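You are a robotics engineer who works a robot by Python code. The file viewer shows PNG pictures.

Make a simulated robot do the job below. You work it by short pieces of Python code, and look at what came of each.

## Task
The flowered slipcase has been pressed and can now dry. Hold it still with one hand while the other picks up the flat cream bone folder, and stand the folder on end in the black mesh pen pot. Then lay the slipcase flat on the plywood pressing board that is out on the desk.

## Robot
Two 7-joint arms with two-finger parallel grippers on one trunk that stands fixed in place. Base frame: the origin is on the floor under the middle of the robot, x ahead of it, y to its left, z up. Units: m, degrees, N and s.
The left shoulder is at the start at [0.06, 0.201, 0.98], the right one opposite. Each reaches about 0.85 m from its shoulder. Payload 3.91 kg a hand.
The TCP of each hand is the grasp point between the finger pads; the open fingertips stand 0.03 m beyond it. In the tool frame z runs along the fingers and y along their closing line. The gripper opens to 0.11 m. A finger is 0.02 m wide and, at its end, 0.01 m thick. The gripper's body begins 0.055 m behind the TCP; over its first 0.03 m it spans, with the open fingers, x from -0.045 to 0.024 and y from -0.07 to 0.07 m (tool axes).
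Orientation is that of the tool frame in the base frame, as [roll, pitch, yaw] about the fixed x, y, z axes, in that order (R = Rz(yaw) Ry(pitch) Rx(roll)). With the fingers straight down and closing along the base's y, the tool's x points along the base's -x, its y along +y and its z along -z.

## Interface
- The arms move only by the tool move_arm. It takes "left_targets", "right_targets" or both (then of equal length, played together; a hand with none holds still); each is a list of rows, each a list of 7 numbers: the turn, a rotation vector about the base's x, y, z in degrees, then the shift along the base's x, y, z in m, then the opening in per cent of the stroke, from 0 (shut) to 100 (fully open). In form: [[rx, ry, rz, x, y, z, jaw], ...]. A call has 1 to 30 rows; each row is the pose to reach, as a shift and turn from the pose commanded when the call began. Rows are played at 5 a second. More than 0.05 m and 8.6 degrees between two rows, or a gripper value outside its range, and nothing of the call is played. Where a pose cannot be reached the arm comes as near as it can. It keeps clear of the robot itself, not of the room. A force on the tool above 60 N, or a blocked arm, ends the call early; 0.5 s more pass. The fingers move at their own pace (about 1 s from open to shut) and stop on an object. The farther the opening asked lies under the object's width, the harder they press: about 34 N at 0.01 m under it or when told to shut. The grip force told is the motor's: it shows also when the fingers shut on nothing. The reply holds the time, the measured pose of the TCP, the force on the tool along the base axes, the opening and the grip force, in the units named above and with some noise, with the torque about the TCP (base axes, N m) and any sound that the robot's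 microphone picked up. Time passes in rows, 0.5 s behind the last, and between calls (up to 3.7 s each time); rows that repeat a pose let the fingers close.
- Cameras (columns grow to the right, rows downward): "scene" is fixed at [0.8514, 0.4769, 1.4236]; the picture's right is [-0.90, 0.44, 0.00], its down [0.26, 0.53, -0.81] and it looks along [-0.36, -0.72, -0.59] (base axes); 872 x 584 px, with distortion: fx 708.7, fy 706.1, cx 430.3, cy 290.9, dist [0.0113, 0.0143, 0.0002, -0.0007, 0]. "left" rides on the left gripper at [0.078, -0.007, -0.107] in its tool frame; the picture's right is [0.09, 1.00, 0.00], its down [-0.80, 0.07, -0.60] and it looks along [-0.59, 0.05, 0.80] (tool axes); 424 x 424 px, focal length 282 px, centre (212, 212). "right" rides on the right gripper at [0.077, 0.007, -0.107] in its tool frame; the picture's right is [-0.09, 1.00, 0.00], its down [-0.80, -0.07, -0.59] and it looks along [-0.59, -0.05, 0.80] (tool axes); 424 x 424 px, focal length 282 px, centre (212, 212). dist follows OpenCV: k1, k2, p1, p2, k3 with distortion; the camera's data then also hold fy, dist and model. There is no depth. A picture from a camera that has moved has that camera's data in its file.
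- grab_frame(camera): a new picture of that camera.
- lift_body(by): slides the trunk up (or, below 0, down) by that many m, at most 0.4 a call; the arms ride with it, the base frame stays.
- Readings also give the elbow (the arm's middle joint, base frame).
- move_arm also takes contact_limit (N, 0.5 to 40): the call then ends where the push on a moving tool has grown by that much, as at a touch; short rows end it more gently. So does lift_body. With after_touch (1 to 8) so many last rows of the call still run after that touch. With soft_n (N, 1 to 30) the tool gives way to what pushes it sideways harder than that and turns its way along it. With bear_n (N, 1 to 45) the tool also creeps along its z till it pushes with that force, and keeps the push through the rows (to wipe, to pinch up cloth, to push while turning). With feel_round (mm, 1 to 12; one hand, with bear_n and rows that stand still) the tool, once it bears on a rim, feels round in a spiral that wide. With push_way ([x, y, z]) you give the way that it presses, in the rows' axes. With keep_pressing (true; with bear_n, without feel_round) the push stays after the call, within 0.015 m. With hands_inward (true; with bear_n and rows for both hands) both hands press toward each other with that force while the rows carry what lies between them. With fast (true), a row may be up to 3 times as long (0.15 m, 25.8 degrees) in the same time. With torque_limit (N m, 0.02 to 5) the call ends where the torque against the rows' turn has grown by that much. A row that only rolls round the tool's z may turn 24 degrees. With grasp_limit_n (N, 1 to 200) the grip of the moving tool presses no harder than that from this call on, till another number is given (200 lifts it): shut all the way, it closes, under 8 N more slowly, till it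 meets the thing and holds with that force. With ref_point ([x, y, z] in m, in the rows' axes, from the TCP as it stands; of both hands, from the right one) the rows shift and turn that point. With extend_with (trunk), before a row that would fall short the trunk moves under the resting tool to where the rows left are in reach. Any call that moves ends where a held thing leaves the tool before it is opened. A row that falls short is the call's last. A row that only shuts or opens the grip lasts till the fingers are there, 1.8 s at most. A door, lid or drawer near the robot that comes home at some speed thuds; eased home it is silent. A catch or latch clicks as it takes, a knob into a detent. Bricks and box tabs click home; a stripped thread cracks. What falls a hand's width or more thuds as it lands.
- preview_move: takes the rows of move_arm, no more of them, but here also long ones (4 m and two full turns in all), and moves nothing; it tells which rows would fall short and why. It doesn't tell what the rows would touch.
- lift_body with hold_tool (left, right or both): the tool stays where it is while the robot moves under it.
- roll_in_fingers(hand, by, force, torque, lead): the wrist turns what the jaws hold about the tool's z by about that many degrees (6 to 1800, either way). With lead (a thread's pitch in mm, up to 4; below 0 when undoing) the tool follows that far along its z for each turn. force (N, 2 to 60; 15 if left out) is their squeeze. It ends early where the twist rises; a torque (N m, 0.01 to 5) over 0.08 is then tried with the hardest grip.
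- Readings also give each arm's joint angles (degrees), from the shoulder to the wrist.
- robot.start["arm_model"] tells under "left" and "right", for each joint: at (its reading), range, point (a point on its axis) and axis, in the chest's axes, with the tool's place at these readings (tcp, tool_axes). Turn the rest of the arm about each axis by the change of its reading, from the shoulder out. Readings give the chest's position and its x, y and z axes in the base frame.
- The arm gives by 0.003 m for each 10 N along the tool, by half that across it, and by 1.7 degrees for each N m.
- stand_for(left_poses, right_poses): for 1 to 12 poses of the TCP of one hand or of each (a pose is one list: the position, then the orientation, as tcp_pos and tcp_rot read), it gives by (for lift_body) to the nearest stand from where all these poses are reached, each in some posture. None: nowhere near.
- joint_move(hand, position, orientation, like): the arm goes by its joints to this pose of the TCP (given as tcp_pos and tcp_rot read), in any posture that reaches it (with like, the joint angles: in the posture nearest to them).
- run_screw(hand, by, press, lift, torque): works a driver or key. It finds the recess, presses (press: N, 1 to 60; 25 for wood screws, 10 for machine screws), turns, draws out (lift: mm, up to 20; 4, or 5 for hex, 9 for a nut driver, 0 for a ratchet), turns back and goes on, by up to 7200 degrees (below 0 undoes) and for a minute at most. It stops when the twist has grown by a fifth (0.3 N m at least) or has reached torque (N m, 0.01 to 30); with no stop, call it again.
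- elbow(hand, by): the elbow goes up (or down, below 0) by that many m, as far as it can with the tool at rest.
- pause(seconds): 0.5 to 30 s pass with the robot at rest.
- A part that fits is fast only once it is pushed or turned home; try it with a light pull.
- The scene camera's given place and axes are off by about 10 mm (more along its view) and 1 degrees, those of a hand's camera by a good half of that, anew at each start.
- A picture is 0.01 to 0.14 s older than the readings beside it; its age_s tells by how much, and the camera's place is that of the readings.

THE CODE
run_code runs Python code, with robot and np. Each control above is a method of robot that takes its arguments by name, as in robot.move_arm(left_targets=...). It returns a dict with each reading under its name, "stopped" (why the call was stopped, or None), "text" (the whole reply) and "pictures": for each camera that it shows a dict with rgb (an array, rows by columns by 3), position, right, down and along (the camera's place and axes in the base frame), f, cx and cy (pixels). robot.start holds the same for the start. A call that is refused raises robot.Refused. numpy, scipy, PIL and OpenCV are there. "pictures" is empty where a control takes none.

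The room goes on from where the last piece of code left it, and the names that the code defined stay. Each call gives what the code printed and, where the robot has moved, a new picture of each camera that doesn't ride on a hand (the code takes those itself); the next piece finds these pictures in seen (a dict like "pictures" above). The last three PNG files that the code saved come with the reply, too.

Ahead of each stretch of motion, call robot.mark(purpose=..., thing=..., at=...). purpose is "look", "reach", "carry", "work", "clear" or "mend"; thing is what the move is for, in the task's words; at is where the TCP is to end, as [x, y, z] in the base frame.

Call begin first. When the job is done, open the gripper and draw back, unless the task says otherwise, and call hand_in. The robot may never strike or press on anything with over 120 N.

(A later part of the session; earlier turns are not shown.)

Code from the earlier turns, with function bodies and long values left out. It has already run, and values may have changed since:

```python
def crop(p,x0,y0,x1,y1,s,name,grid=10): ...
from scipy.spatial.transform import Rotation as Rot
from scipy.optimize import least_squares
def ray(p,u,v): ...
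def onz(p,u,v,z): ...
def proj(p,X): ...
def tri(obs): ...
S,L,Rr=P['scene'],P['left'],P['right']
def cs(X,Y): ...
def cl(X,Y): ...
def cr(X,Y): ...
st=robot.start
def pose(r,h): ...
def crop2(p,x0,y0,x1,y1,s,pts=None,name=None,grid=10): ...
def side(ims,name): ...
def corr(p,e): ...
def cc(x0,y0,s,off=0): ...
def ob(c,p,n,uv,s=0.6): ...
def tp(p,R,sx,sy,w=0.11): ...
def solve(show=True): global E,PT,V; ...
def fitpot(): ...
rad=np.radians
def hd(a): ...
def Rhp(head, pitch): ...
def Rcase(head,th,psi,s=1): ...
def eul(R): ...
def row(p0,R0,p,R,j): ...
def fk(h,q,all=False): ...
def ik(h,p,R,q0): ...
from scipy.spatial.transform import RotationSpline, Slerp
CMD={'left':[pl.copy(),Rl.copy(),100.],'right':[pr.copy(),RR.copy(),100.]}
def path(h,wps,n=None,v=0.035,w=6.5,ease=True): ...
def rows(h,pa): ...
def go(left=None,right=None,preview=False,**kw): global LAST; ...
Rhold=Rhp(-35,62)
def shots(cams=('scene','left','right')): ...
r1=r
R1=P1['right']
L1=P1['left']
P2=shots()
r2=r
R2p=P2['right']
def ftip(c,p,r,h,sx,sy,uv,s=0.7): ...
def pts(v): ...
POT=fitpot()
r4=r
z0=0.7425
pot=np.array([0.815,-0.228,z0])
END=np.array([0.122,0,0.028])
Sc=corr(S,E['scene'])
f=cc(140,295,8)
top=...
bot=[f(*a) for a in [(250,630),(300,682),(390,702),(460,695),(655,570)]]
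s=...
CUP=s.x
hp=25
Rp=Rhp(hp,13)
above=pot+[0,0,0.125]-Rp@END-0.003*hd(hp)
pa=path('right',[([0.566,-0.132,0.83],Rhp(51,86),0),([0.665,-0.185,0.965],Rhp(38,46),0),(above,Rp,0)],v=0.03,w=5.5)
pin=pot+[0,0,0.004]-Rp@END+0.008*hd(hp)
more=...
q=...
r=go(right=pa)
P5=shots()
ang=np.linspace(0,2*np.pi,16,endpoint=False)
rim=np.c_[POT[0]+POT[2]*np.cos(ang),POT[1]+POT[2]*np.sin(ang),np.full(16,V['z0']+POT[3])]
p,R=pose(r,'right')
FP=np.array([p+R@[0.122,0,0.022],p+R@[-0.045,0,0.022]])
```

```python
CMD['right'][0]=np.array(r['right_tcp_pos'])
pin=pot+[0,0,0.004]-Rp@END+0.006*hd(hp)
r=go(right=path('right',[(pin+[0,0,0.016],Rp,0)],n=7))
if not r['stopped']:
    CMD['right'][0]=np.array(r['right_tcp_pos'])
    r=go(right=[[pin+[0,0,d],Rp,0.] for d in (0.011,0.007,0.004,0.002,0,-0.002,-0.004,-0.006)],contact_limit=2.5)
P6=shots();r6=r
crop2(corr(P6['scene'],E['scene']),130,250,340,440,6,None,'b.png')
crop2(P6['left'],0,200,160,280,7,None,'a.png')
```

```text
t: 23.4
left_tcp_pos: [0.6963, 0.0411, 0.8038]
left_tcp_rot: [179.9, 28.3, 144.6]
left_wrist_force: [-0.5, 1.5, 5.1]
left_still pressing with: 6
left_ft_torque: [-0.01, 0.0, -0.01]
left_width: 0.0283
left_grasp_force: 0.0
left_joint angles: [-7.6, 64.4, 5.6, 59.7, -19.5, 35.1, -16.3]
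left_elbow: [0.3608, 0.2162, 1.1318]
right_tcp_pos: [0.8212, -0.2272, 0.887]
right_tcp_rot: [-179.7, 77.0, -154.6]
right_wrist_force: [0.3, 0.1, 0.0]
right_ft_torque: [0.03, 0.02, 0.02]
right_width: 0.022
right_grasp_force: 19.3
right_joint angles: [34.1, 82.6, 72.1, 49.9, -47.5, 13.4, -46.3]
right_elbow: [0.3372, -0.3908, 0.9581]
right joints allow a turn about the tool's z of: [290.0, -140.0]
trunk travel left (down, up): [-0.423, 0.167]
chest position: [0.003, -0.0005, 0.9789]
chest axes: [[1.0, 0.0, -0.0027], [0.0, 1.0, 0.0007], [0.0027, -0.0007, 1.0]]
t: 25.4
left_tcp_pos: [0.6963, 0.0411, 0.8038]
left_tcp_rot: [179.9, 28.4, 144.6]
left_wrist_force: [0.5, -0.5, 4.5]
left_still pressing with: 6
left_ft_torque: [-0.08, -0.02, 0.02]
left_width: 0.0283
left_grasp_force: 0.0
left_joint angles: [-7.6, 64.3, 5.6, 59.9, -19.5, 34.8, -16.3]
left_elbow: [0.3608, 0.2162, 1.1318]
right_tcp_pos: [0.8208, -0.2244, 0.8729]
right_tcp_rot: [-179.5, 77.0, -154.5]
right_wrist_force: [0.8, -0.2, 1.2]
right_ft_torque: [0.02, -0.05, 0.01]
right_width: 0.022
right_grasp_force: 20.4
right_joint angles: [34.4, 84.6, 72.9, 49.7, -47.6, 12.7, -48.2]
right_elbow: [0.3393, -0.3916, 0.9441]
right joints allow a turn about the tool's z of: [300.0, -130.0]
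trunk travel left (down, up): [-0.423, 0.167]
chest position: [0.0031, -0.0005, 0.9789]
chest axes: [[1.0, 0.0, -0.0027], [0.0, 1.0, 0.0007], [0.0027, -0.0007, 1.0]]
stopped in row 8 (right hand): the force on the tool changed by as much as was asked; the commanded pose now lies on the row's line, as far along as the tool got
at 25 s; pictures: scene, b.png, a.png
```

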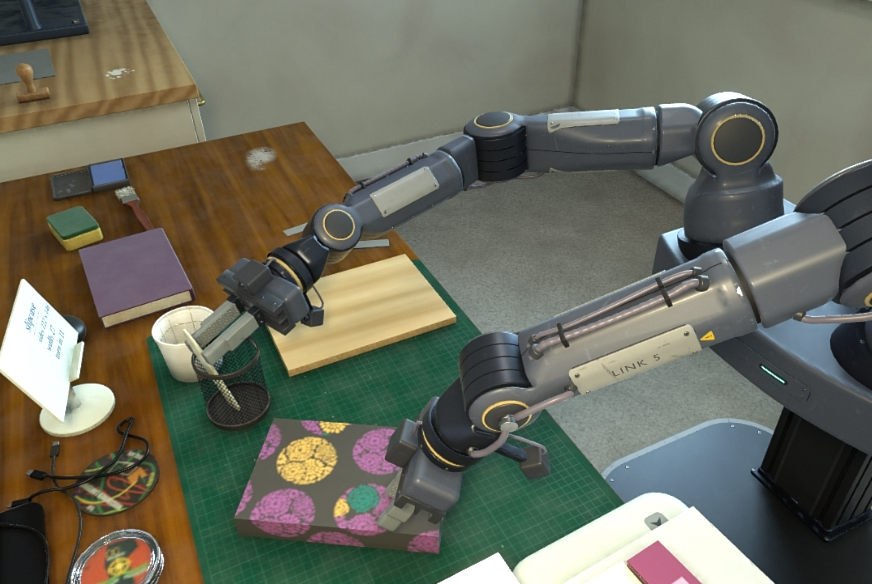

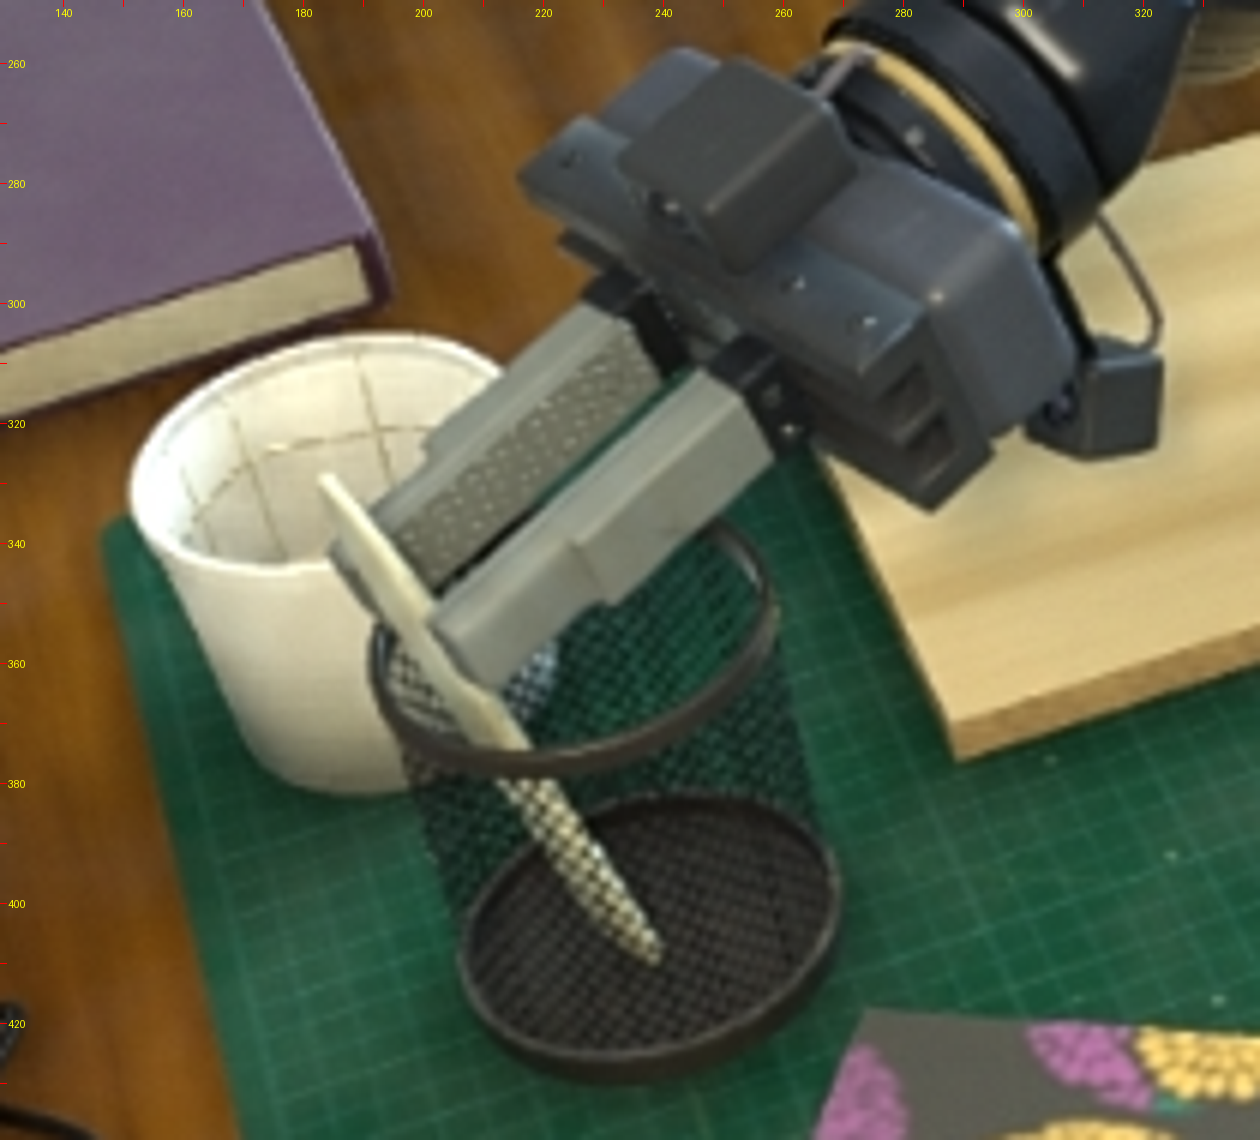

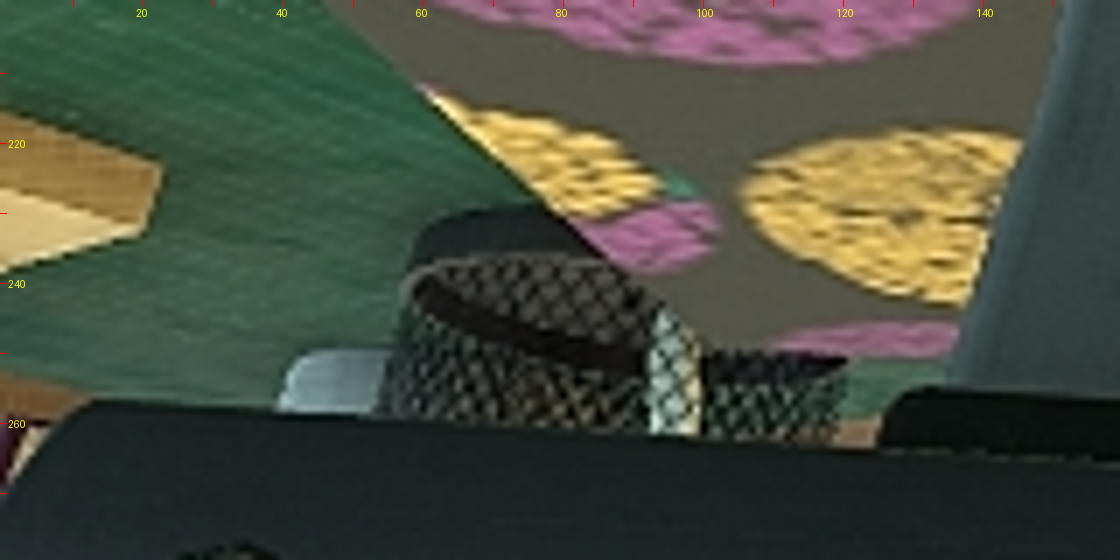

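```python
CH=57.6;cn=hd(CH);cl_=hd(CH-90);cc0=np.array([0.7274,-0.0367,z0]);CW=0.146;CL=0.222;CHt=0.0305
PSI=22
def grip_pose(c,head,zb,th,w,d,hm):
    n=hd(head);l=hd(head-90);R=Rcase(head,th,PSI,1)
    e=np.array([c[0],c[1],zb+hm])-n*CW/2-l*0.006      # where the lower pad's middle line crosses the mouth
    return e-R@np.array([0,-w/2,0.03-d]),R
def gpts(w):
    o=[]
    for s in(-1,1):
        for z in np.linspace(-0.055,0.03,10):
            for x in(-.01,.01):
                for t in(0,0.0095 if z>0.003 else 0.016): o.append([x,s*(w/2+t),z])
    for z in(-0.055,-0.085,-0.12):
        for x in(-.045,0,.024):
            for y in np.linspace(-.07,.07,7):
                if x>-.04 or abs(y)<.03:o.append([x,y,z])
                else:o.append([-.024,y,z])
    for a in(-.02,.02):
        for b in(-.02,.02):
            for c in(-.02,.02):o.append([.077+a,.007+b,-.107+c])
    return np.array(o)
def dcyl(X,c,r,h): 
    a=np.linalg.norm(X[:,:2]-c[:2],axis=1)-r;b=X[:,2]-z0-h
    return np.where((a>0)&(b>0),np.hypot(a,b),np.maximum(a,b)).min()
def dbox(X,c,head,Lx,Wy,h):
    D=X-c;q=np.c_[abs(D@hd(head-90))-Lx/2,abs(D@hd(head))-Wy/2,X[:,2]-z0-h]
    return (np.linalg.norm(np.maximum(q,0),axis=1)+np.minimum(q.max(1),0)).min()
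bc=np.array([0.6096,-0.3478,z0])
def clear(a):
    X=a[0]+gpts(a[2]*0.0011)@a[1].T
    return np.array([dcyl(X,pot,.041,.096),dcyl(X,CUP,.044,.075),dbox(X,cc0,CH,CL,CW,CHt),dbox(X,bc,90,.26,.19,.013),X[:,2].min()-z0])
pgrip,Rin=grip_pose(cc0,CH,z0,12,0.10,0.032,0.0238)
ppre=pgrip-0.055*hd(CH-PSI)
CMD['right'][:2]=pose(r6,'right');CMD['left'][:2]=pose(r6,'left')
p6,R6=CMD['right'][:2]
back=p6-0.075*hd(hp)+[0,0,0.012]
Rmid=Slerp([0,1],Rot.from_matrix([R6,Rin]))(0.6).as_matrix()
save=list(CMD['right']);CMD['right']=[back,R6,45.]
pb=path('right',[(np.array([0.665,-0.215,0.865]),Rmid,75),(ppre,Rin,91)],v=0.03,w=7)
CMD['right']=save
for a in pb: print(a[0],clear(a))
print(pgrip,clear([pgrip,Rin,91]))
pput,Rput=grip_pose(bc,90.1,z0+0.0125,12,0.10,0.032,0.0238)
more=[[pgrip,Rin,91],[pgrip+[-0.06,-0.03,.04],Rcase(66,16,PSI),0],[pput,Rcase(90,16,PSI),0],[pput,Rput,91],[pput-0.06*hd(90-PSI),Rput,91],[pput-0.08*hd(90-PSI)+[-0.03,0,0.1],Rput,91]]
go(right=[[back,R6,45.]]+pb+more,preview=True)
q=np.array(r6['right_joint angles'])
for a in [[back,R6,45.]]+pb+more:
    q,e=ik('right',a[0],a[1],q);print(np.round(q),round(e,1),fk('right',q,True)[2][3])
```

```text
[ 0.7463 -0.2559  0.8848] [0.0306 0.0667 0.1141 0.0542 0.0672]
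[ 0.7337 -0.2547  0.8842] [0.032  0.0714 0.1184 0.0539 0.0669]
[ 0.7189 -0.2515  0.8827] [0.0366 0.0798 0.123  0.0538 0.0668]
[ 0.7053 -0.2469  0.8805] [0.0431 0.0906 0.1266 0.0541 0.0671]
[ 0.6931 -0.2409  0.8776] [0.0502 0.0985 0.1282 0.0549 0.0679]
[ 0.6825 -0.2337  0.8741] [0.0551 0.1078 0.1272 0.0567 0.0692]
[ 0.6735 -0.2258  0.8703] [0.0618 0.1185 0.1211 0.0626 0.0712]
[ 0.6664 -0.2171  0.8661] [0.069  0.1301 0.1135 0.0567 0.0697]
[ 0.6608 -0.2064  0.8607] [0.0763 0.1438 0.1032 0.0483 0.0613]
[ 0.6556 -0.1905  0.8526] [0.0859 0.1619 0.0875 0.0412 0.051 ]
[ 0.6511 -0.1703  0.8422] [0.0991 0.1834 0.0678 0.0412 0.0388]
[ 0.6478 -0.1472  0.8303] [0.1163 0.2065 0.0457 0.0362 0.0243]
[ 0.6461 -0.1274  0.82  ] [0.1326 0.2186 0.0277 0.0332 0.0124]
[ 0.6457 -0.1172  0.8148] [0.1413 0.2251 0.0183 0.0395 0.0066]
[ 0.6904 -0.0852  0.8148] [ 0.1201  0.2106 -0.023   0.07    0.0066]
every row is in reach
[ 46.  75.  67.  70. -45.   5. -43.] 0.0 [ 0.2845 -0.4522  0.9795]
[ 47.  74.  66.  71. -43.   5. -41.] 0.0 [ 0.2803 -0.4559  0.9835]
[ 49.  73.  65.  75. -40.   4. -37.] 0.0 [ 0.2725 -0.4623  0.9901]
[ 50.  71.  64.  78. -37.   3. -33.] 0.0 [ 0.2638 -0.4688  0.9961]
[ 52.  71.  64.  81. -33.   2. -29.] 0.0 [ 0.2565 -0.474   0.9998]
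[ 53.  70.  64.  84. -30.   1. -26.] 0.0 [ 0.2507 -0.478   1.0011]
[ 54.  70.  64.  87. -27.  -0. -23.] 0.0 [ 0.2464 -0.4811  1.0002]
[ 55.  70.  64.  89. -24.  -1. -20.] 0.0 [ 0.2435 -0.4831  0.9972]
[ 55.  71.  64.  90. -21.  -1. -17.] 0.0 [ 0.2422 -0.4843  0.9922]
[ 55.  72.  64.  92. -18.  -2. -14.] 0.0 [ 0.2429 -0.4841  0.985 ]
[ 55.  74.  64.  93. -15.  -4. -12.] 0.0 [ 0.2465 -0.4817  0.9744]
[ 54.  77.  64.  94. -13.  -6. -10.] 0.0 [ 0.2527 -0.4768  0.9597]
[ 53.  81.  65.  95. -11.  -9.  -8.] 0.0 [ 0.2604 -0.4691  0.9405]
[ 52.  84.  65.  95. -10. -10.  -6.] 0.0 [ 0.2671 -0.4606  0.9223]
[ 51.  86.  65.  94. -10. -11.  -5.] 0.0 [ 0.2704 -0.4556  0.9124]
[ 42.  88.  65.  84.  -8. -10.  -5.] 0.0 [ 0.3093 -0.4177  0.9134]
[49. 73. 62. 96. -5. -1. -1.] 0.0 [ 0.2717 -0.463   0.9875]
[ 56.  78.  63.  36.  -4.  85. -18.] 0.0 [ 0.2442 -0.4818  0.9502]
[ 55.  80.  64.  33.  -3.  88. -18.] 0.0 [ 0.248  -0.4779  0.9394]
[ 53.  82.  64.  16.  -3. 102. -19.] 0.0 [ 0.2614 -0.4667  0.9305]
[ 63.  69.  67.  34.   1.  98. -12.] 0.0 [ 0.2037 -0.5056  0.9953]
at 25 s; pictures: scene
```

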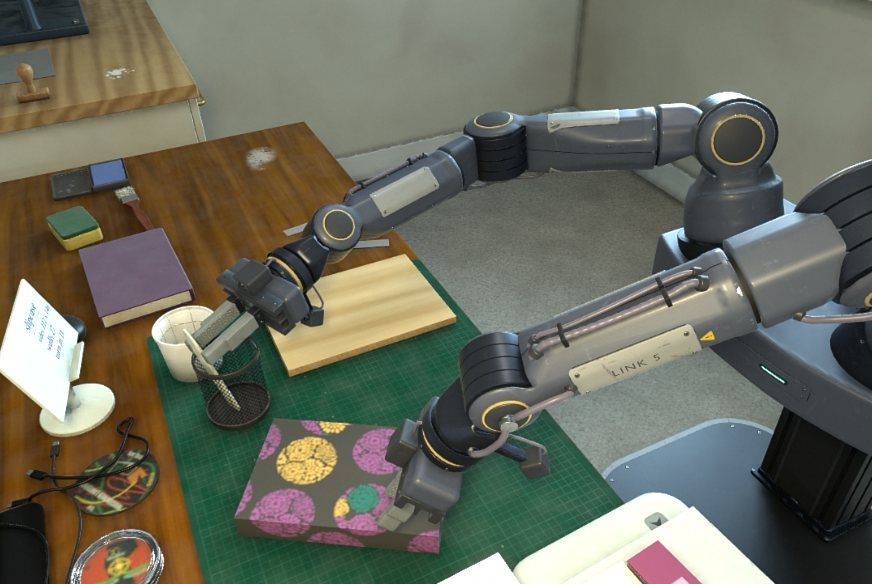

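```python
robot.mark(purpose='clear',thing='cream bone folder',at=[float(a) for a in back])
r=go(right=[[p6,R6,42.]]+[[p6+(back-p6)*s,R6,j] for s,j in((.08,42.),(.3,42.),(.6,46.),(.87,52.),(1,58.))])
P7=shots(('scene',));r7=r
crop2(P7['scene'],130,280,340,440,6,None,'b.png')
```

```text
t: 28.3
left_tcp_pos: [0.6962, 0.0411, 0.8037]
left_tcp_rot: [180.0, 28.5, 144.7]
left_wrist_force: [0.7, 1.0, 7.1]
left_still pressing with: 6
left_ft_torque: [-0.02, -0.01, 0.0]
left_width: 0.0283
left_grasp_force: 0.2
left_joint angles: [-7.6, 64.3, 5.6, 59.9, -19.5, 34.7, -16.4]
left_elbow: [0.3608, 0.2162, 1.1318]
right_tcp_pos: [0.7525, -0.2538, 0.884]
right_tcp_rot: [179.8, 77.0, -154.8]
right_wrist_force: [0.6, 0.7, -0.1]
right_ft_torque: [0.01, -0.02, -0.01]
right_width: 0.0639
right_grasp_force: 0.1
right_joint angles: [46.5, 74.5, 66.2, 70.9, -45.6, 4.8, -41.0]
right_elbow: [0.2844, -0.4512, 0.9841]
right joints allow a turn about the tool's z of: [320.0, -150.0]
trunk travel left (down, up): [-0.423, 0.167]
chest position: [0.0028, -0.0007, 0.9789]
chest axes: [[1.0, 0.0, -0.0024], [0.0, 1.0, 0.0009], [0.0024, -0.0009, 1.0]]
at 28 s; pictures: scene, b.png
```

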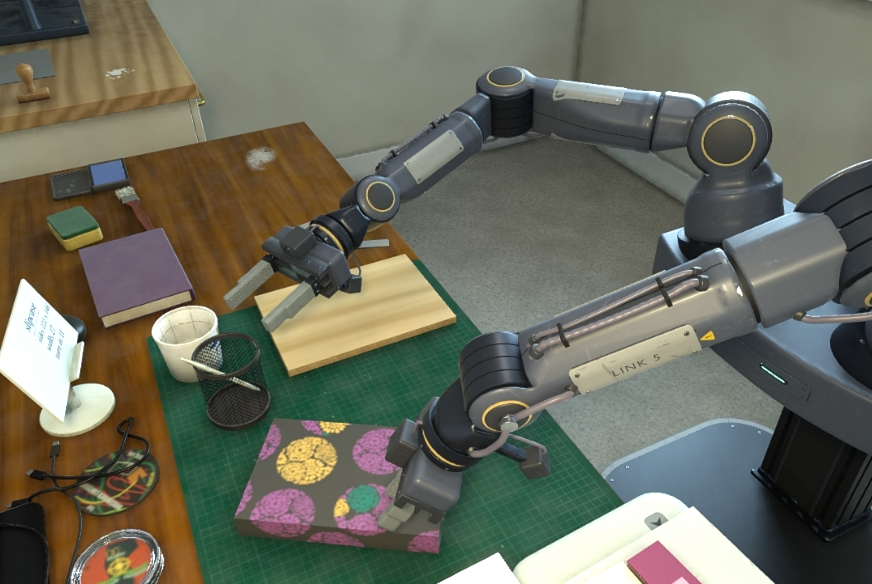

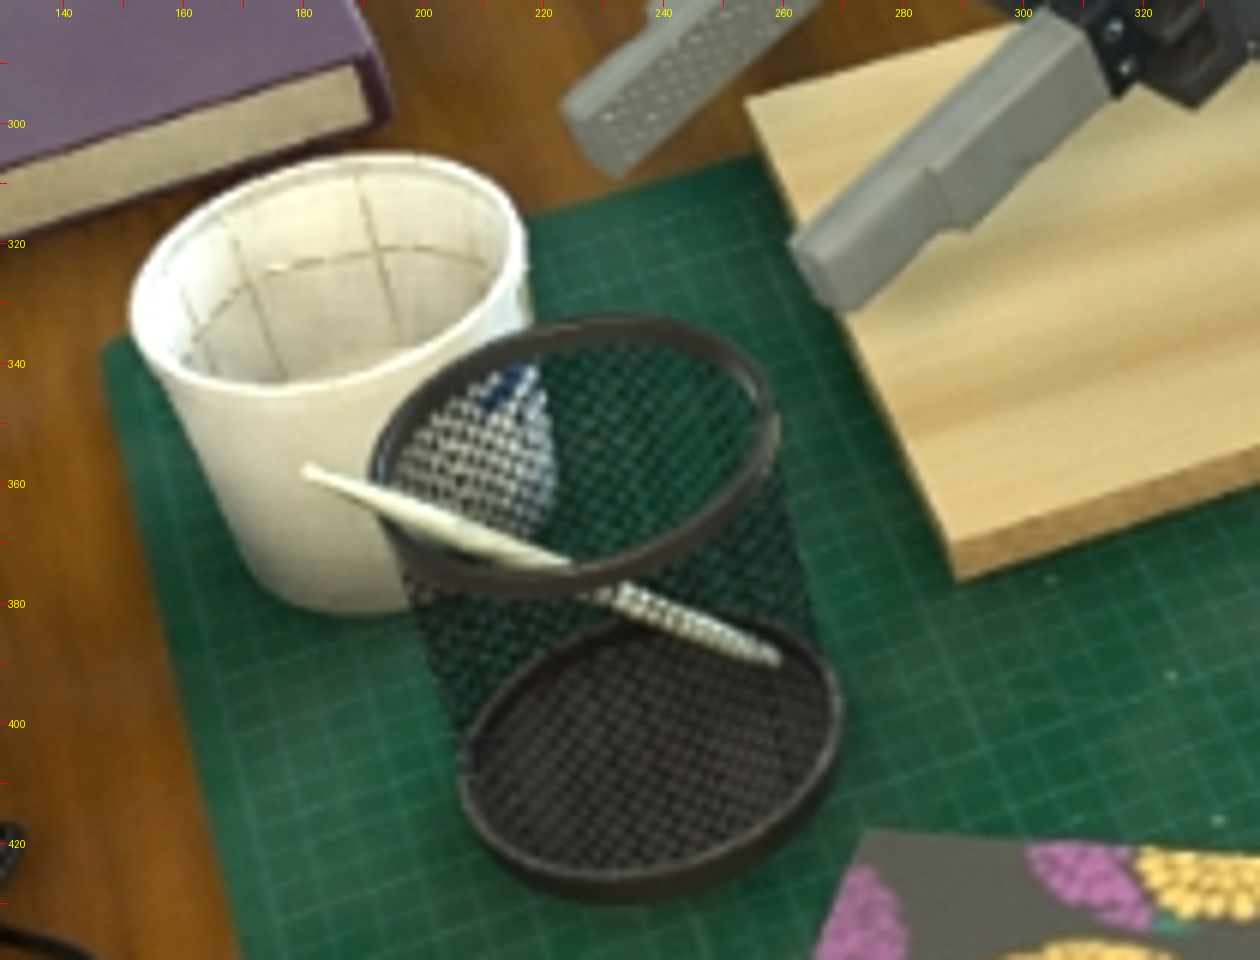

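```python
Sc=corr(S,E['scene']);f=cc(130,280,6)
b=onz(Sc,*f(778,660),V['z0']+0.005);o,d=ray(Sc,*f(302,468))
t=np.roots([1,2*d@(o-b),(o-b)@(o-b)-0.166**2]).min();tip=o+t*d;print('folder',b,tip,np.degrees(np.arccos((tip-b)[2]/0.166)))
PSI=27
pgrip,Rin=grip_pose(cc0,CH,z0,12.5,0.104,0.032,0.0238)
ppre=pgrip-0.058*hd(CH-PSI)+[0,0,0.007]
CMD['right'][:2]=pose(r7,'right');CMD['left'][:2]=pose(r7,'left')
Rmid=Slerp([0,1],Rot.from_matrix([R6,Rin]))(0.6).as_matrix()
pb=path('right',[(np.array([0.665,-0.21,0.868]),Rmid,85),(ppre,Rin,94.5)],n=15)
print(np.min([clear(a) for a in pb],0))
pl7=CMD['left'][0]
pL=path('left',[(pl7+[-0.012,0.006,0.05],Rhold,25),([0.52,0.10,1.02],Rhp(-15,75),60)],n=15)
robot.mark(purpose='reach',thing='flowered slipcase',at=[float(a) for a in pgrip])
r=go(pL,pb)
P8=shots();r8=r
allp=np.array([PT[k] for k in PT if k[0] in 'ABCDbk'])
crop2(corr(P8['right'],E['right']),0,0,424,280,4,allp,'a.png')
crop2(corr(P8['left'],E['left']),0,0,424,280,4,allp,'b.png')
```

```text
folder [ 0.7836 -0.2413  0.753 ] [ 0.866  -0.1903  0.8878] 35.704032748275594
[0.03   0.0624 0.0194 0.0455 0.0135]
t: 31.8
left_tcp_pos: [0.5206, 0.1013, 1.0181]
left_tcp_rot: [179.9, 14.6, 165.3]
left_wrist_force: [-0.1, -0.4, -0.1]
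left_ft_torque: [-0.01, 0.02, 0.01]
left_width: 0.0647
left_grasp_force: 0.1
left_joint angles: [-24.6, 25.9, -3.7, 84.9, -20.9, 62.9, 12.7]
left_elbow: [0.1942, 0.2493, 1.2871]
right_tcp_pos: [0.6429, -0.1136, 0.8232]
right_tcp_rot: [101.3, 5.7, 121.1]
right_wrist_force: [-0.1, -0.4, 0.2]
right_ft_torque: [0.0, -0.01, -0.02]
right_width: 0.105
right_grasp_force: 0.1
right_joint angles: [49.6, 83.5, 63.8, 99.2, -9.1, -21.6, -3.3]
right_elbow: [0.2797, -0.4539, 0.9251]
left joints allow a turn about the tool's z of: [200.0, -210.0]
right joints allow a turn about the tool's z of: [260.0, -340.0]
trunk travel left (down, up): [-0.423, 0.167]
chest position: [0.0025, -0.0004, 0.9789]
chest axes: [[1.0, 0.0, -0.0022], [0.0, 1.0, 0.0006], [0.0022, -0.0006, 1.0]]
at 32 s; pictures: scene, a.png, b.png
```

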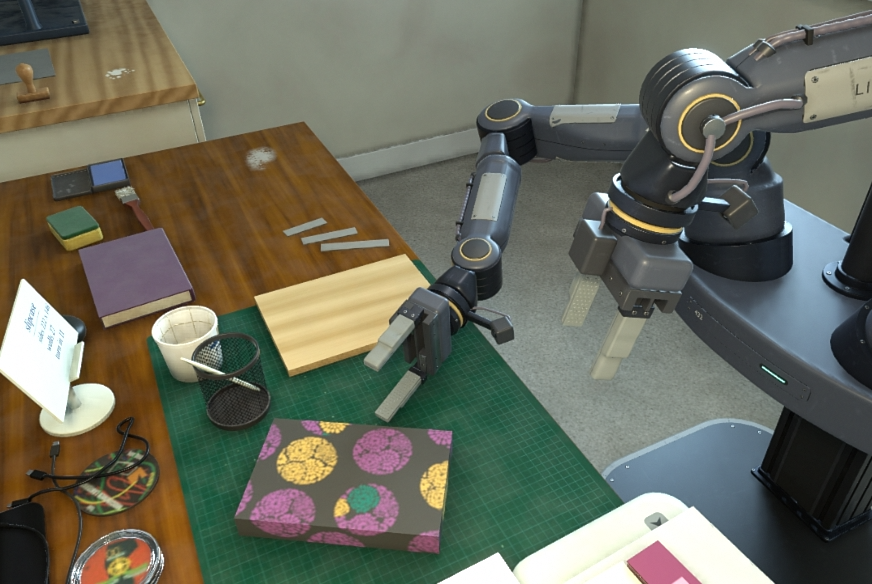

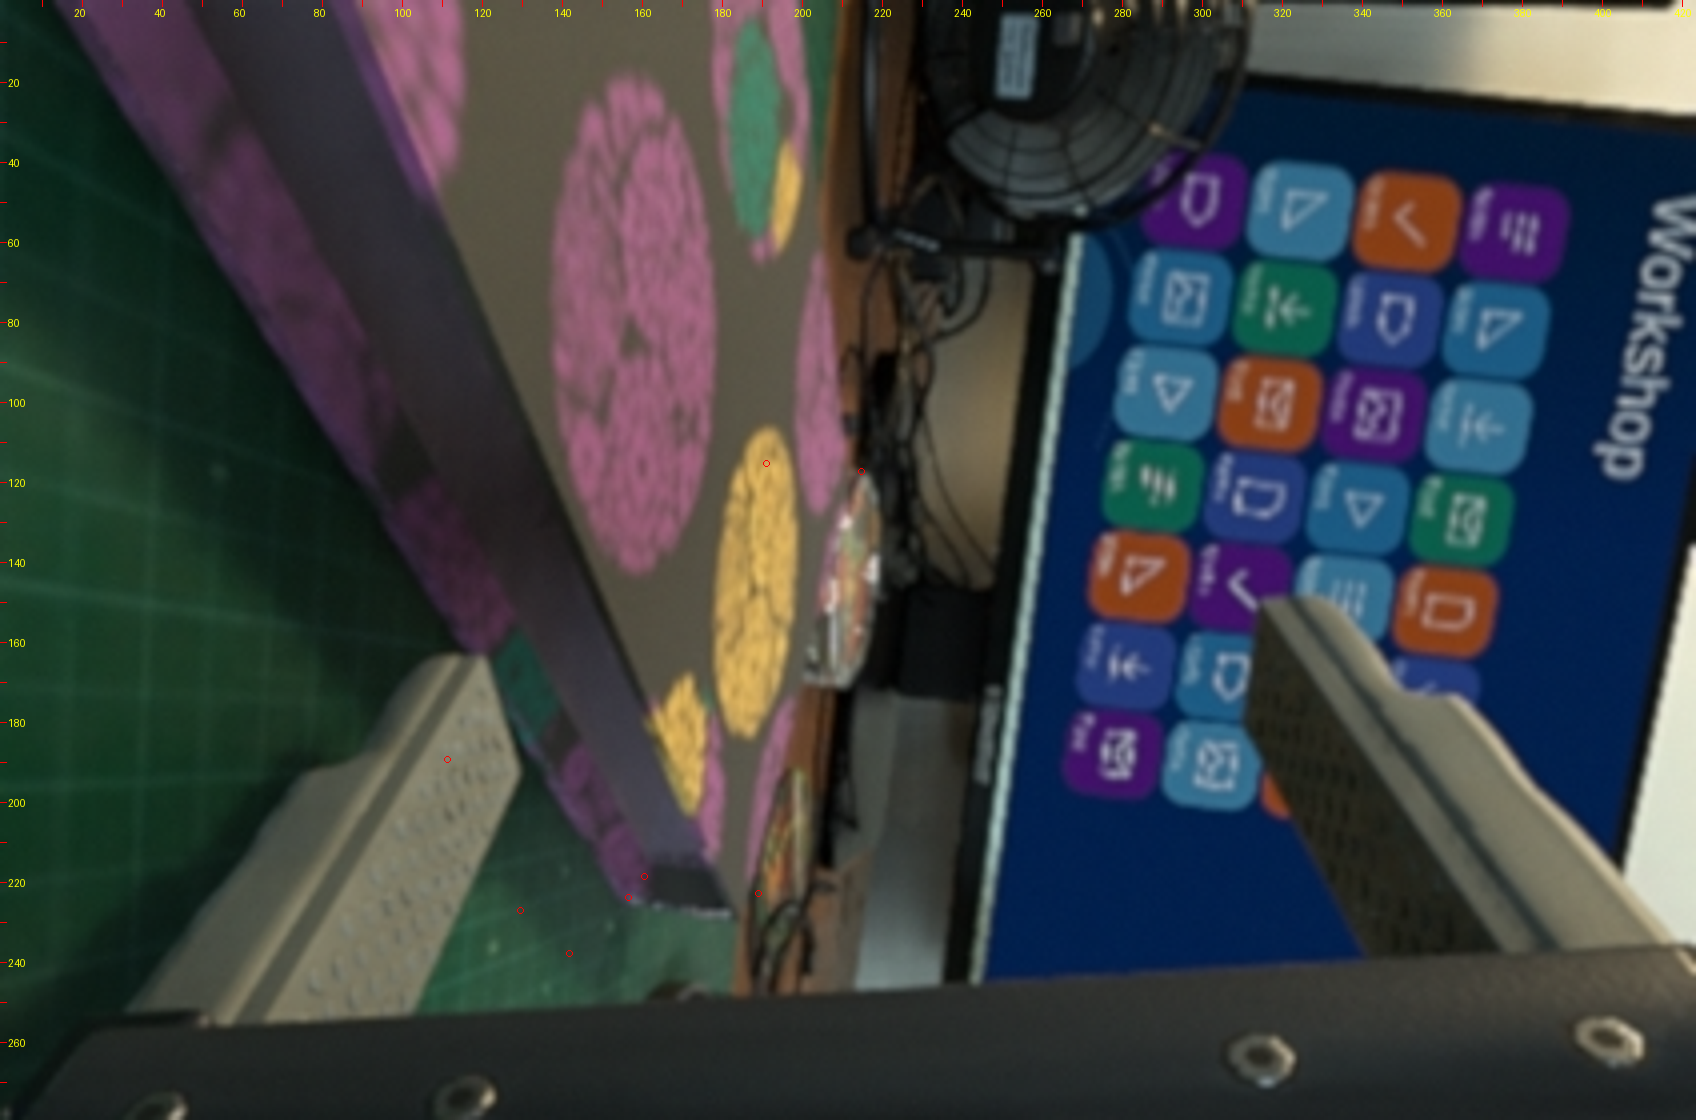

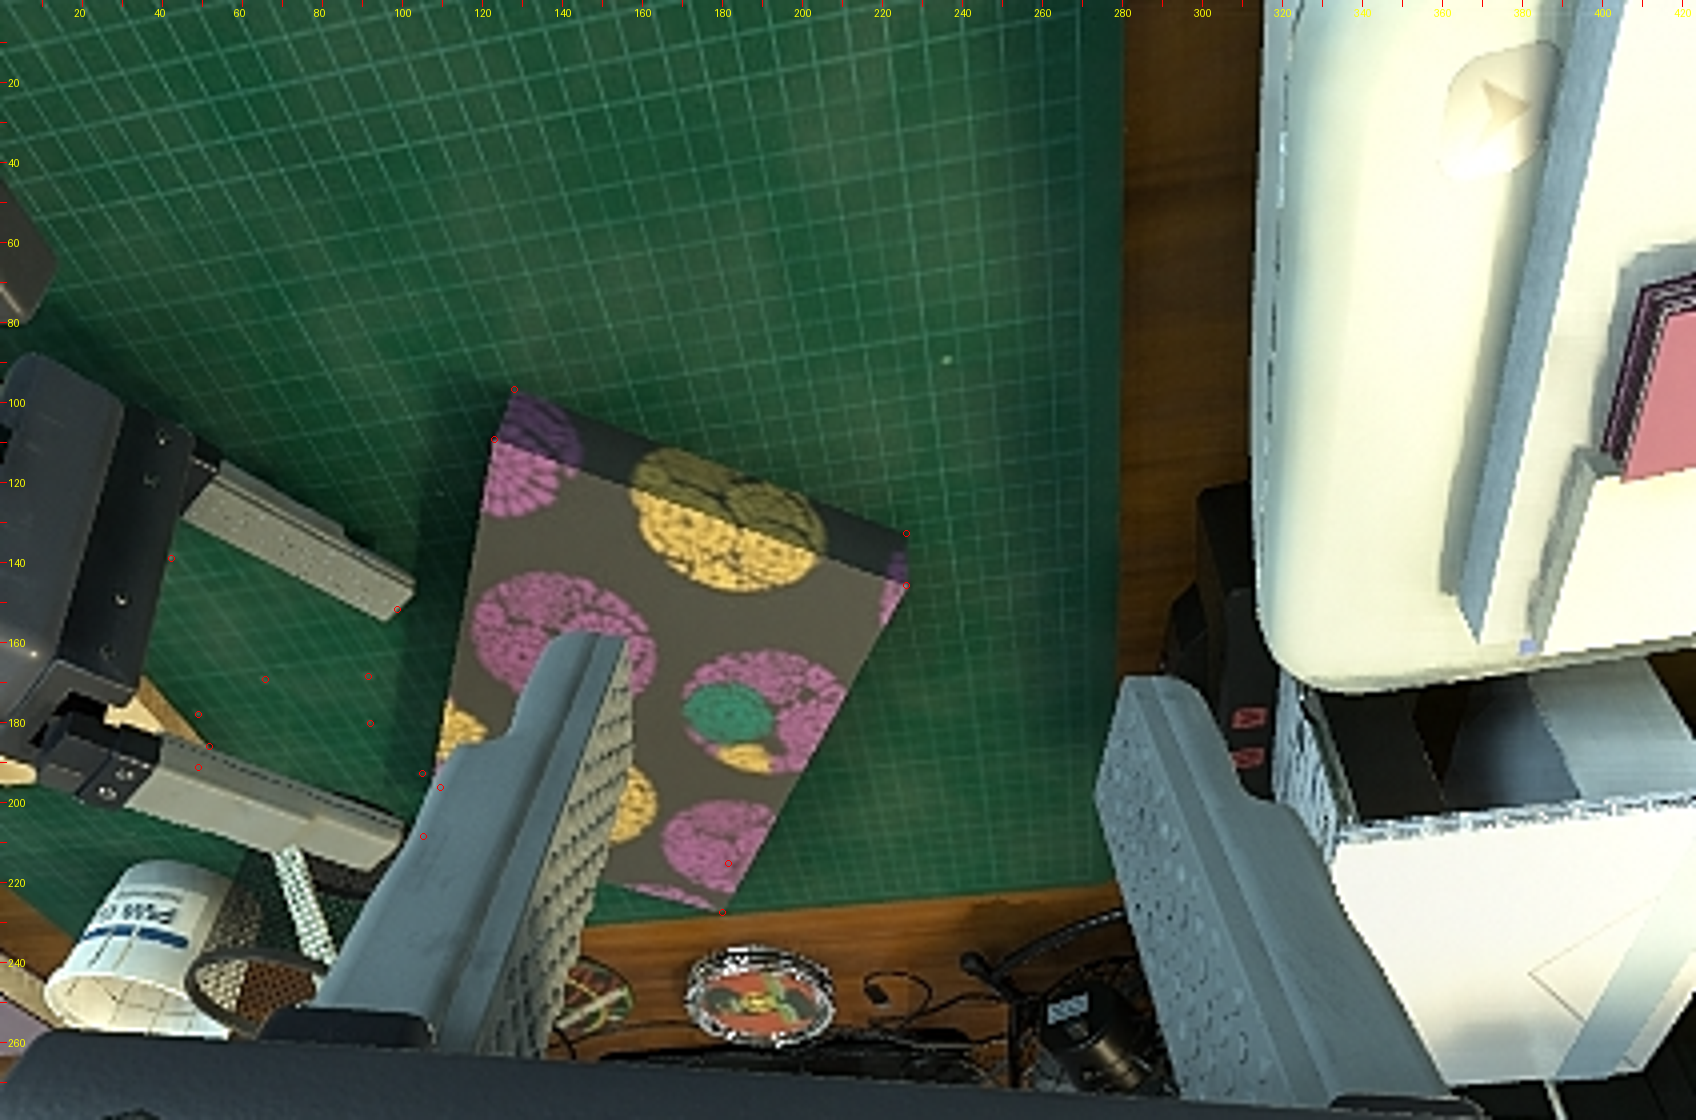

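```python
f=cc(0,0,4);R8=P8['right'];L8=P8['left']
ob('right',R8,'Bt',f(736,920),1);ob('right',R8,'Bb',f(618,903),1);ob('right',R8,'pink',f(632,338),1);ob('right',R8,'k1',f(493,945));ob('right',R8,'yel',f(757,590),1.5);ob('right',R8,'green',f(756,133),1.5)
ob('left',L8,'At',f(495,441));ob('left',L8,'Ab',f(514,391));ob('left',L8,'Ct',f(908,588));ob('left',L8,'Cb',f(906,536));ob('left',L8,'Dt',f(722,914))
ftip('right',R8,r8,'right',1,-1,f(487,655));ftip('right',R8,r8,'right',-1,-1,f(523,772));ftip('right',R8,r8,'right',1,1,f(1258,600))
ftip('left',L8,r8,'right',1,-1,f(414,594));ftip('left',L8,r8,'right',-1,-1,f(388,622))
solve();POT=fitpot()
Rc=corr(R8,E['right'])
p8,R8m=pose(r8,'right')
n=hd(np.degrees(V['cyaw']))
def onmouth(p,u,v):
    o,d=ray(p,u,v);return o+d*((PT['At']-o)@n)/(d@n)
for nm,a in [('top',(362,10)),('top',(444,210)),('top',(651,705)),('under',(344,10)),('under',(428,208)),('bot',(55,3)),('bot',(335,465)),('bot',(462,652))]: print(nm,onmouth(Rc,*f(*a)))
tipc=p8+R8m@[0,-0.0525,V['fl']];print('lower pad tip',tipc,(tipc-PT['At'])@n, 'plan',ppre,pgrip)
```

```text
rms 1.2519591127102505
{'scene': array([-0.0076, -0.0005, -0.0061, -0.0131, -0.0169,  0.0144]), 'left': array([ 0.0006, -0.0027,  0.0015, -0.0098, -0.0113, -0.0019]), 'right': array([-0.0022,  0.0052, -0.003 ,  0.0052, -0.    , -0.0015])}
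{'z0': (0.7435, 0.0004), 'cx': (0.7276, 0.0003), 'cy': (-0.0379, 0.0002), 'cyaw': (0.9961, 0.0019), 'cL': (0.2206, 0.0005), 'cW': (0.1459, 0.0004), 'cH': (0.0306, 0.0003), 'bx': (0.6076, 0.0006), 'by': (-0.3483, 0.0009), 'byaw': (-0.0037, 0.0028), 'bL': (0.2598, 0.0007), 'bW': (0.1891, 0.001), 'bH': (0.0127, 0.0008), 'fH': (0.0062, 0.0015), 'fl': (0.029, 0.0004), 'fw': (0.0097, 0.0001), 'greenx': (0.7267, 0.0007), 'greeny': (0.0022, 0.0007), 'pinkx': (0.6748, 0.0009), 'pinky': (-0.053, 0.0006), 'yelx': (0.7582, 0.0008), 'yely': (-0.0783, 0.0008), 'frx': (0.5751, 0.0009), 'fry': (-0.2102, 0.0011), 'ftx': (0.6723, 0.0007), 'fty': (-0.0883, 0.0007), 'k1x': (0.7084, 0.0005), 'k1y': (-0.1564, 0.0004), 'k2x': (0.7031, 0.0005), 'k2y': (-0.2021, 0.0004), 'k3x': (0.7179, 0.0006), 'k3y': (-0.2451, 0.0005), 'k4x': (0.6386, 0.0004), 'k4y': (-0.2009, 0.0004), 'k5x': (0.7348, 0.0006), 'k5y': (-0.17, 0.0004), 'k6x': (0.7696, 0.0008), 'k6y': (-0.1626, 0.0005), 'k7x': (0.6761, 0.0004), 'k7y': (-0.1254, 0.0004)}
big right k2 [1.6987 0.3342]
big right k1 [-1.8058 -0.3101]
big right k2 [-1.5203 -0.1528]
big right k4 [2.1471 1.5206]
big right k5 [1.454  0.1626]
big right k6 [ 1.3548 -0.0969]
big right T4 [2.0031 2.2696]
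big right T5 [1.3416 1.731 ]
big right T6 [-0.2002  1.2893]
big scene T11 [ 2.6273 -0.1771]
big right T14 [-0.5897 -1.4739]
big right T15 [0.4806 1.4935]
big right Bb [ 2.0012 -0.4506]
big right T19 [ 0.9486 -4.2446]
big right T20 [ 0.8533 -3.8849]
big right T21 [-0.313  -5.8822]
pot [ 0.8139 -0.2299  0.0408  0.0951  0.0407] 0.0011291082839136185
top [ 0.6084 -0.0476  0.7732]
top [ 0.6244 -0.058   0.7731]
top [ 0.7016 -0.108   0.7734]
under [ 0.6085 -0.0477  0.7714]
under [ 0.6242 -0.0579  0.7713]
bot [ 0.6083 -0.0476  0.7413]
bot [ 0.6571 -0.0791  0.7397]
bot [ 0.6931 -0.1025  0.7413]
lower pad tip [ 0.6614 -0.1091  0.7663] -0.022805991197374028 plan [ 0.641  -0.1142  0.8237] [ 0.6909 -0.0846  0.8167]
at 32 s; pictures: none, as the robot has not moved
```

```python
pairs=[(Rr,st,'right'),(R1,r1,'right'),(R2p,r2,'right'),(R8,r8,'right'),(L,st,'left'),(L1,r1,'left'),(P2['left'],r2,'left'),(L8,r8,'left')]
for p,r_,h in pairs:
    a,B=pose(r_,h);print(h,B.T@(p['position']-a),B.T@p['along'],B.T@p['right'])
```

```text
right [ 0.0784  0.0062 -0.1071] [-0.591  -0.0527  0.8049] [-0.0871  0.9962  0.0013]
right [ 0.0784  0.007  -0.1061] [-0.5937 -0.0542  0.8029] [-0.0887  0.9961  0.0016]
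right [ 0.0765  0.0073 -0.1072] [-0.5914 -0.0535  0.8045] [-0.0893  0.996   0.0007]
right [ 0.076   0.0063 -0.1093] [-0.5925 -0.0549  0.8037] [-0.0886  0.9961  0.0027]
left [ 0.0768 -0.0088 -0.107 ] [-0.5926  0.0532  0.8038] [ 0.0876  0.9962 -0.0013]
left [ 0.0773 -0.0084 -0.1069] [-0.592   0.0507  0.8043] [0.0866 0.9963 0.001 ]
left [ 0.0757 -0.0092 -0.1082] [-0.5918  0.0539  0.8043] [ 0.09    0.996  -0.0006]
left [ 0.0776 -0.0098 -0.1059] [-0.5928  0.0523  0.8037] [ 0.0873  0.9962 -0.0004]
at 32 s; pictures: none, as the robot has not moved
```

```python
CMD['right'][:2]=pose(r8,'right')
pg2=pgrip+0.002*hd(CH-PSI)
r=go(right=path('right',[(pg2-0.03*hd(CH-PSI)+[0,0,0.002],Rin,94.5),(pg2,Rin,94.5)],n=7),contact_limit=5)
P9=shots();r9=r
crop2(corr(P9['right'],E['right']),0,0,424,280,3,None,'a.png')
allp=np.array([PT[k] for k in PT if k[0] in 'ABCD'])
crop2(corr(P9['left'],E['left']),0,60,260,260,5,allp,'b.png')
```

```text
t: 34.8
left_tcp_pos: [0.5191, 0.099, 1.0183]
left_tcp_rot: [179.9, 14.6, 165.3]
left_wrist_force: [0.5, -0.3, -0.3]
left_ft_torque: [0.02, -0.01, 0.03]
left_width: 0.0647
left_grasp_force: 0.0
left_joint angles: [-24.6, 25.8, -3.7, 85.0, -20.9, 63.0, 12.7]
left_elbow: [0.1952, 0.2483, 1.2856]
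right_tcp_pos: [0.6907, -0.0846, 0.8174]
right_tcp_rot: [101.5, 5.7, 121.1]
right_wrist_force: [0.4, 0.1, 0.2]
right_ft_torque: [0.01, 0.02, 0.01]
right_width: 0.105
right_grasp_force: 0.1
right_joint angles: [40.8, 86.5, 63.3, 87.3, -8.4, -18.8, -2.7]
right_elbow: [0.3148, -0.4178, 0.9235]
right joints allow a turn about the tool's z of: [260.0, -340.0]
trunk travel left (down, up): [-0.423, 0.167]
chest position: [0.0027, -0.0003, 0.9789]
chest axes: [[1.0, 0.0, -0.0023], [0.0, 1.0, 0.0004], [0.0023, -0.0004, 1.0]]
at 35 s; pictures: scene, a.png, b.png
```

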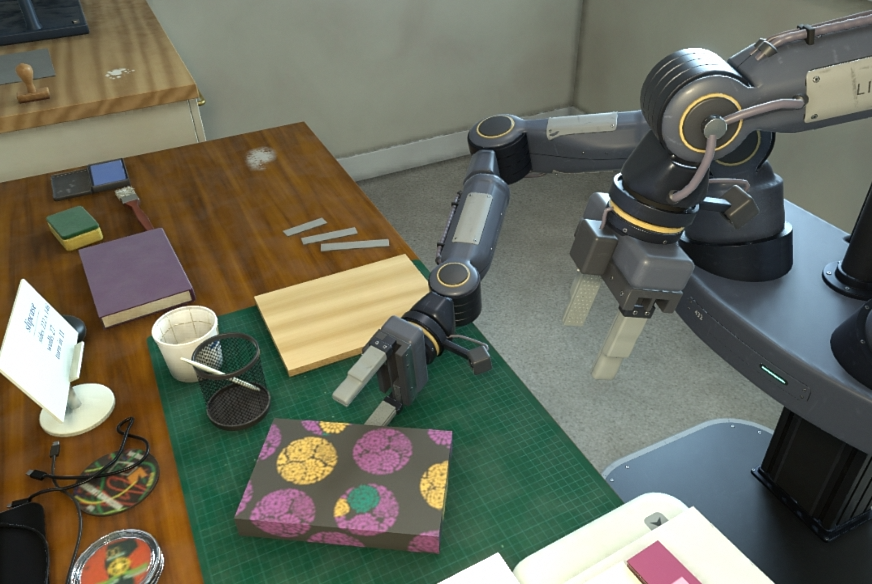

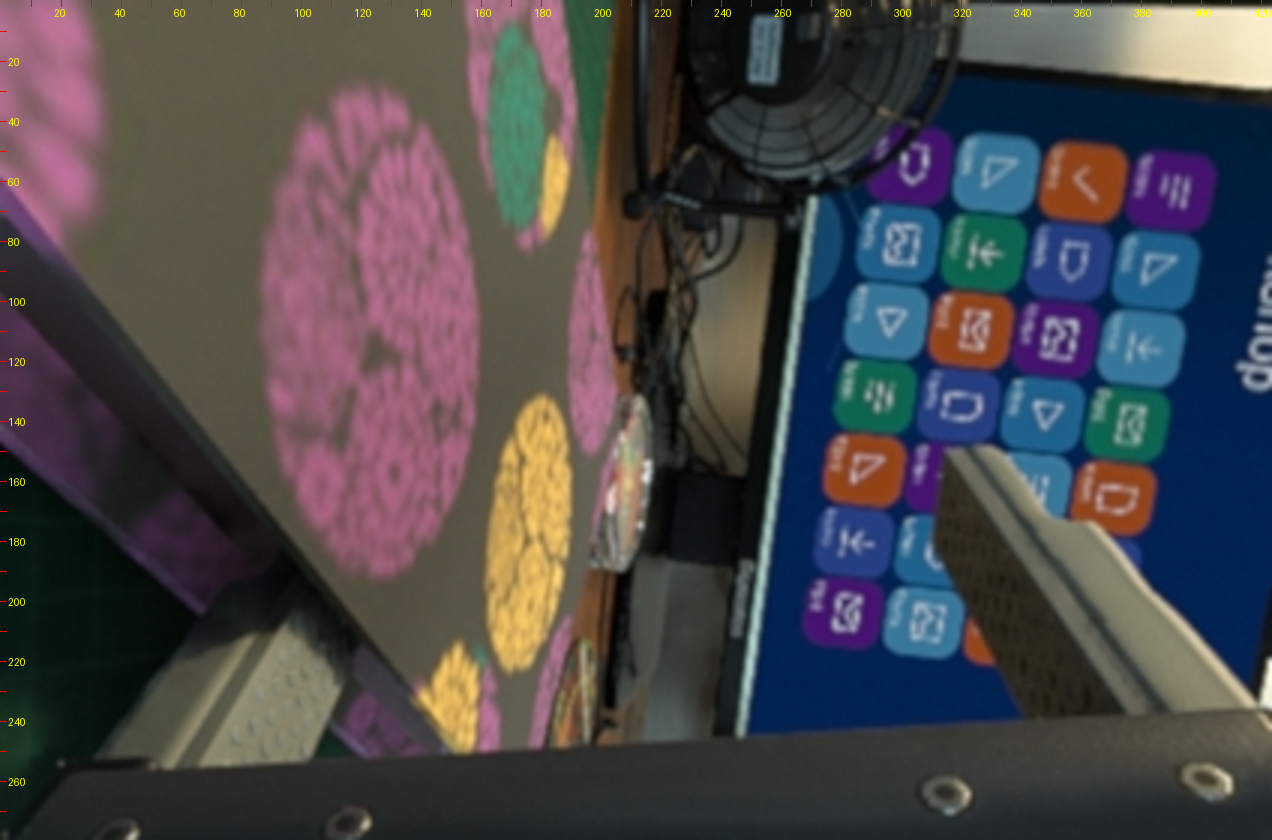

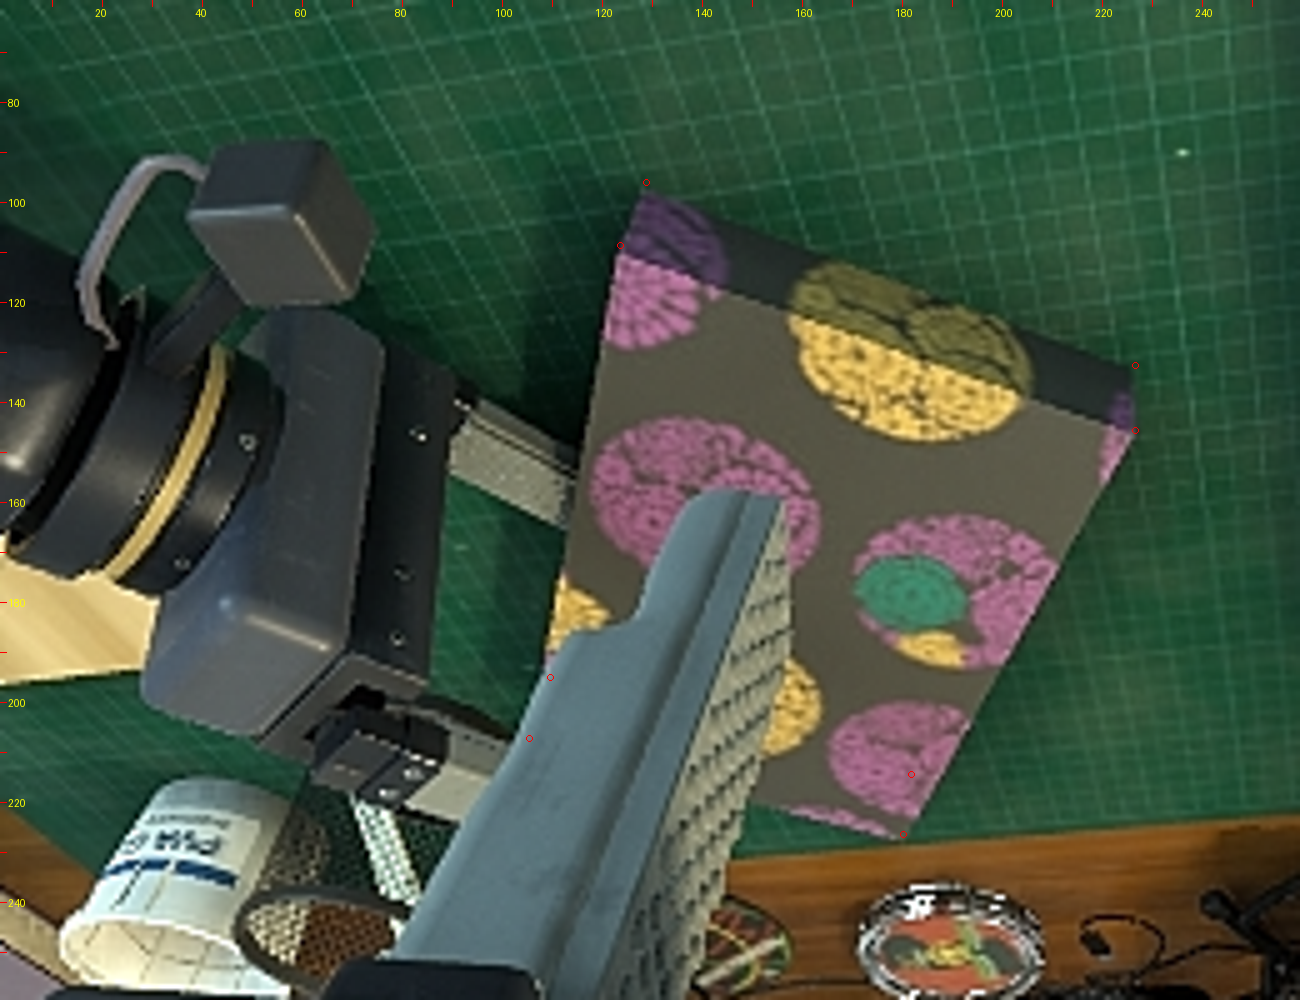

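```python
CMD['right'][:2]=pose(r9,'right');p9,R9=CMD['right'][:2]
def tilt(R,head,d): return Rot.from_rotvec(-hd(head-90)*rad(d)).as_matrix()@R
assert np.allclose(tilt(Rcase(CH,12,PSI),CH,5),Rcase(CH,17,PSI))
js=[86,76,65,54,43,32,21,11,0,0];ss=[0.02,0.06,0.14,0.26,0.4,0.56,0.72,0.88,1,1]
pc=[[p9+s*0.003*cn,tilt(R9,CH,5.0*s),float(j)] for s,j in zip(ss,js)]
r=go(right=pc,grasp_limit_n=22)
P10=shots();r10=r
crop2(corr(P10['right'],E['right']),0,0,424,280,3,None,'a.png')
crop2(corr(P10['left'],E['left']),0,60,260,260,5,None,'b.png')
crop2(P10['scene'],180,320,480,570,5,None,'c.png')
```

```text
t: 37.2
left_tcp_pos: [0.5192, 0.0991, 1.0183]
left_tcp_rot: [179.9, 14.6, 165.3]
left_wrist_force: [1.0, 0.0, 0.0]
left_ft_torque: [-0.01, 0.0, 0.0]
left_width: 0.0647
left_grasp_force: 0.0
left_joint angles: [-24.6, 25.8, -3.7, 85.0, -20.9, 63.0, 12.7]
left_elbow: [0.1952, 0.2483, 1.2856]
right_tcp_pos: [0.6921, -0.0813, 0.8181]
right_tcp_rot: [105.7, 7.9, 121.5]
right_wrist_force: [-1.1, 0.4, -0.7]
right_ft_torque: [0.0, 0.02, 0.0]
right_width: 0.0402
right_grasp_force: 0.1
right_joint angles: [36.8, 80.6, 57.7, 87.3, -1.9, -20.0, -2.7]
right_elbow: [0.3273, -0.4077, 0.9598]
right joints allow a turn about the tool's z of: [260.0, -340.0]
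trunk travel left (down, up): [-0.423, 0.167]
chest position: [0.0027, -0.0003, 0.9789]
chest axes: [[1.0, 0.0, -0.0024], [0.0, 1.0, 0.0004], [0.0024, -0.0004, 1.0]]
at 37 s; pictures: scene, a.png, b.png, c.png
```

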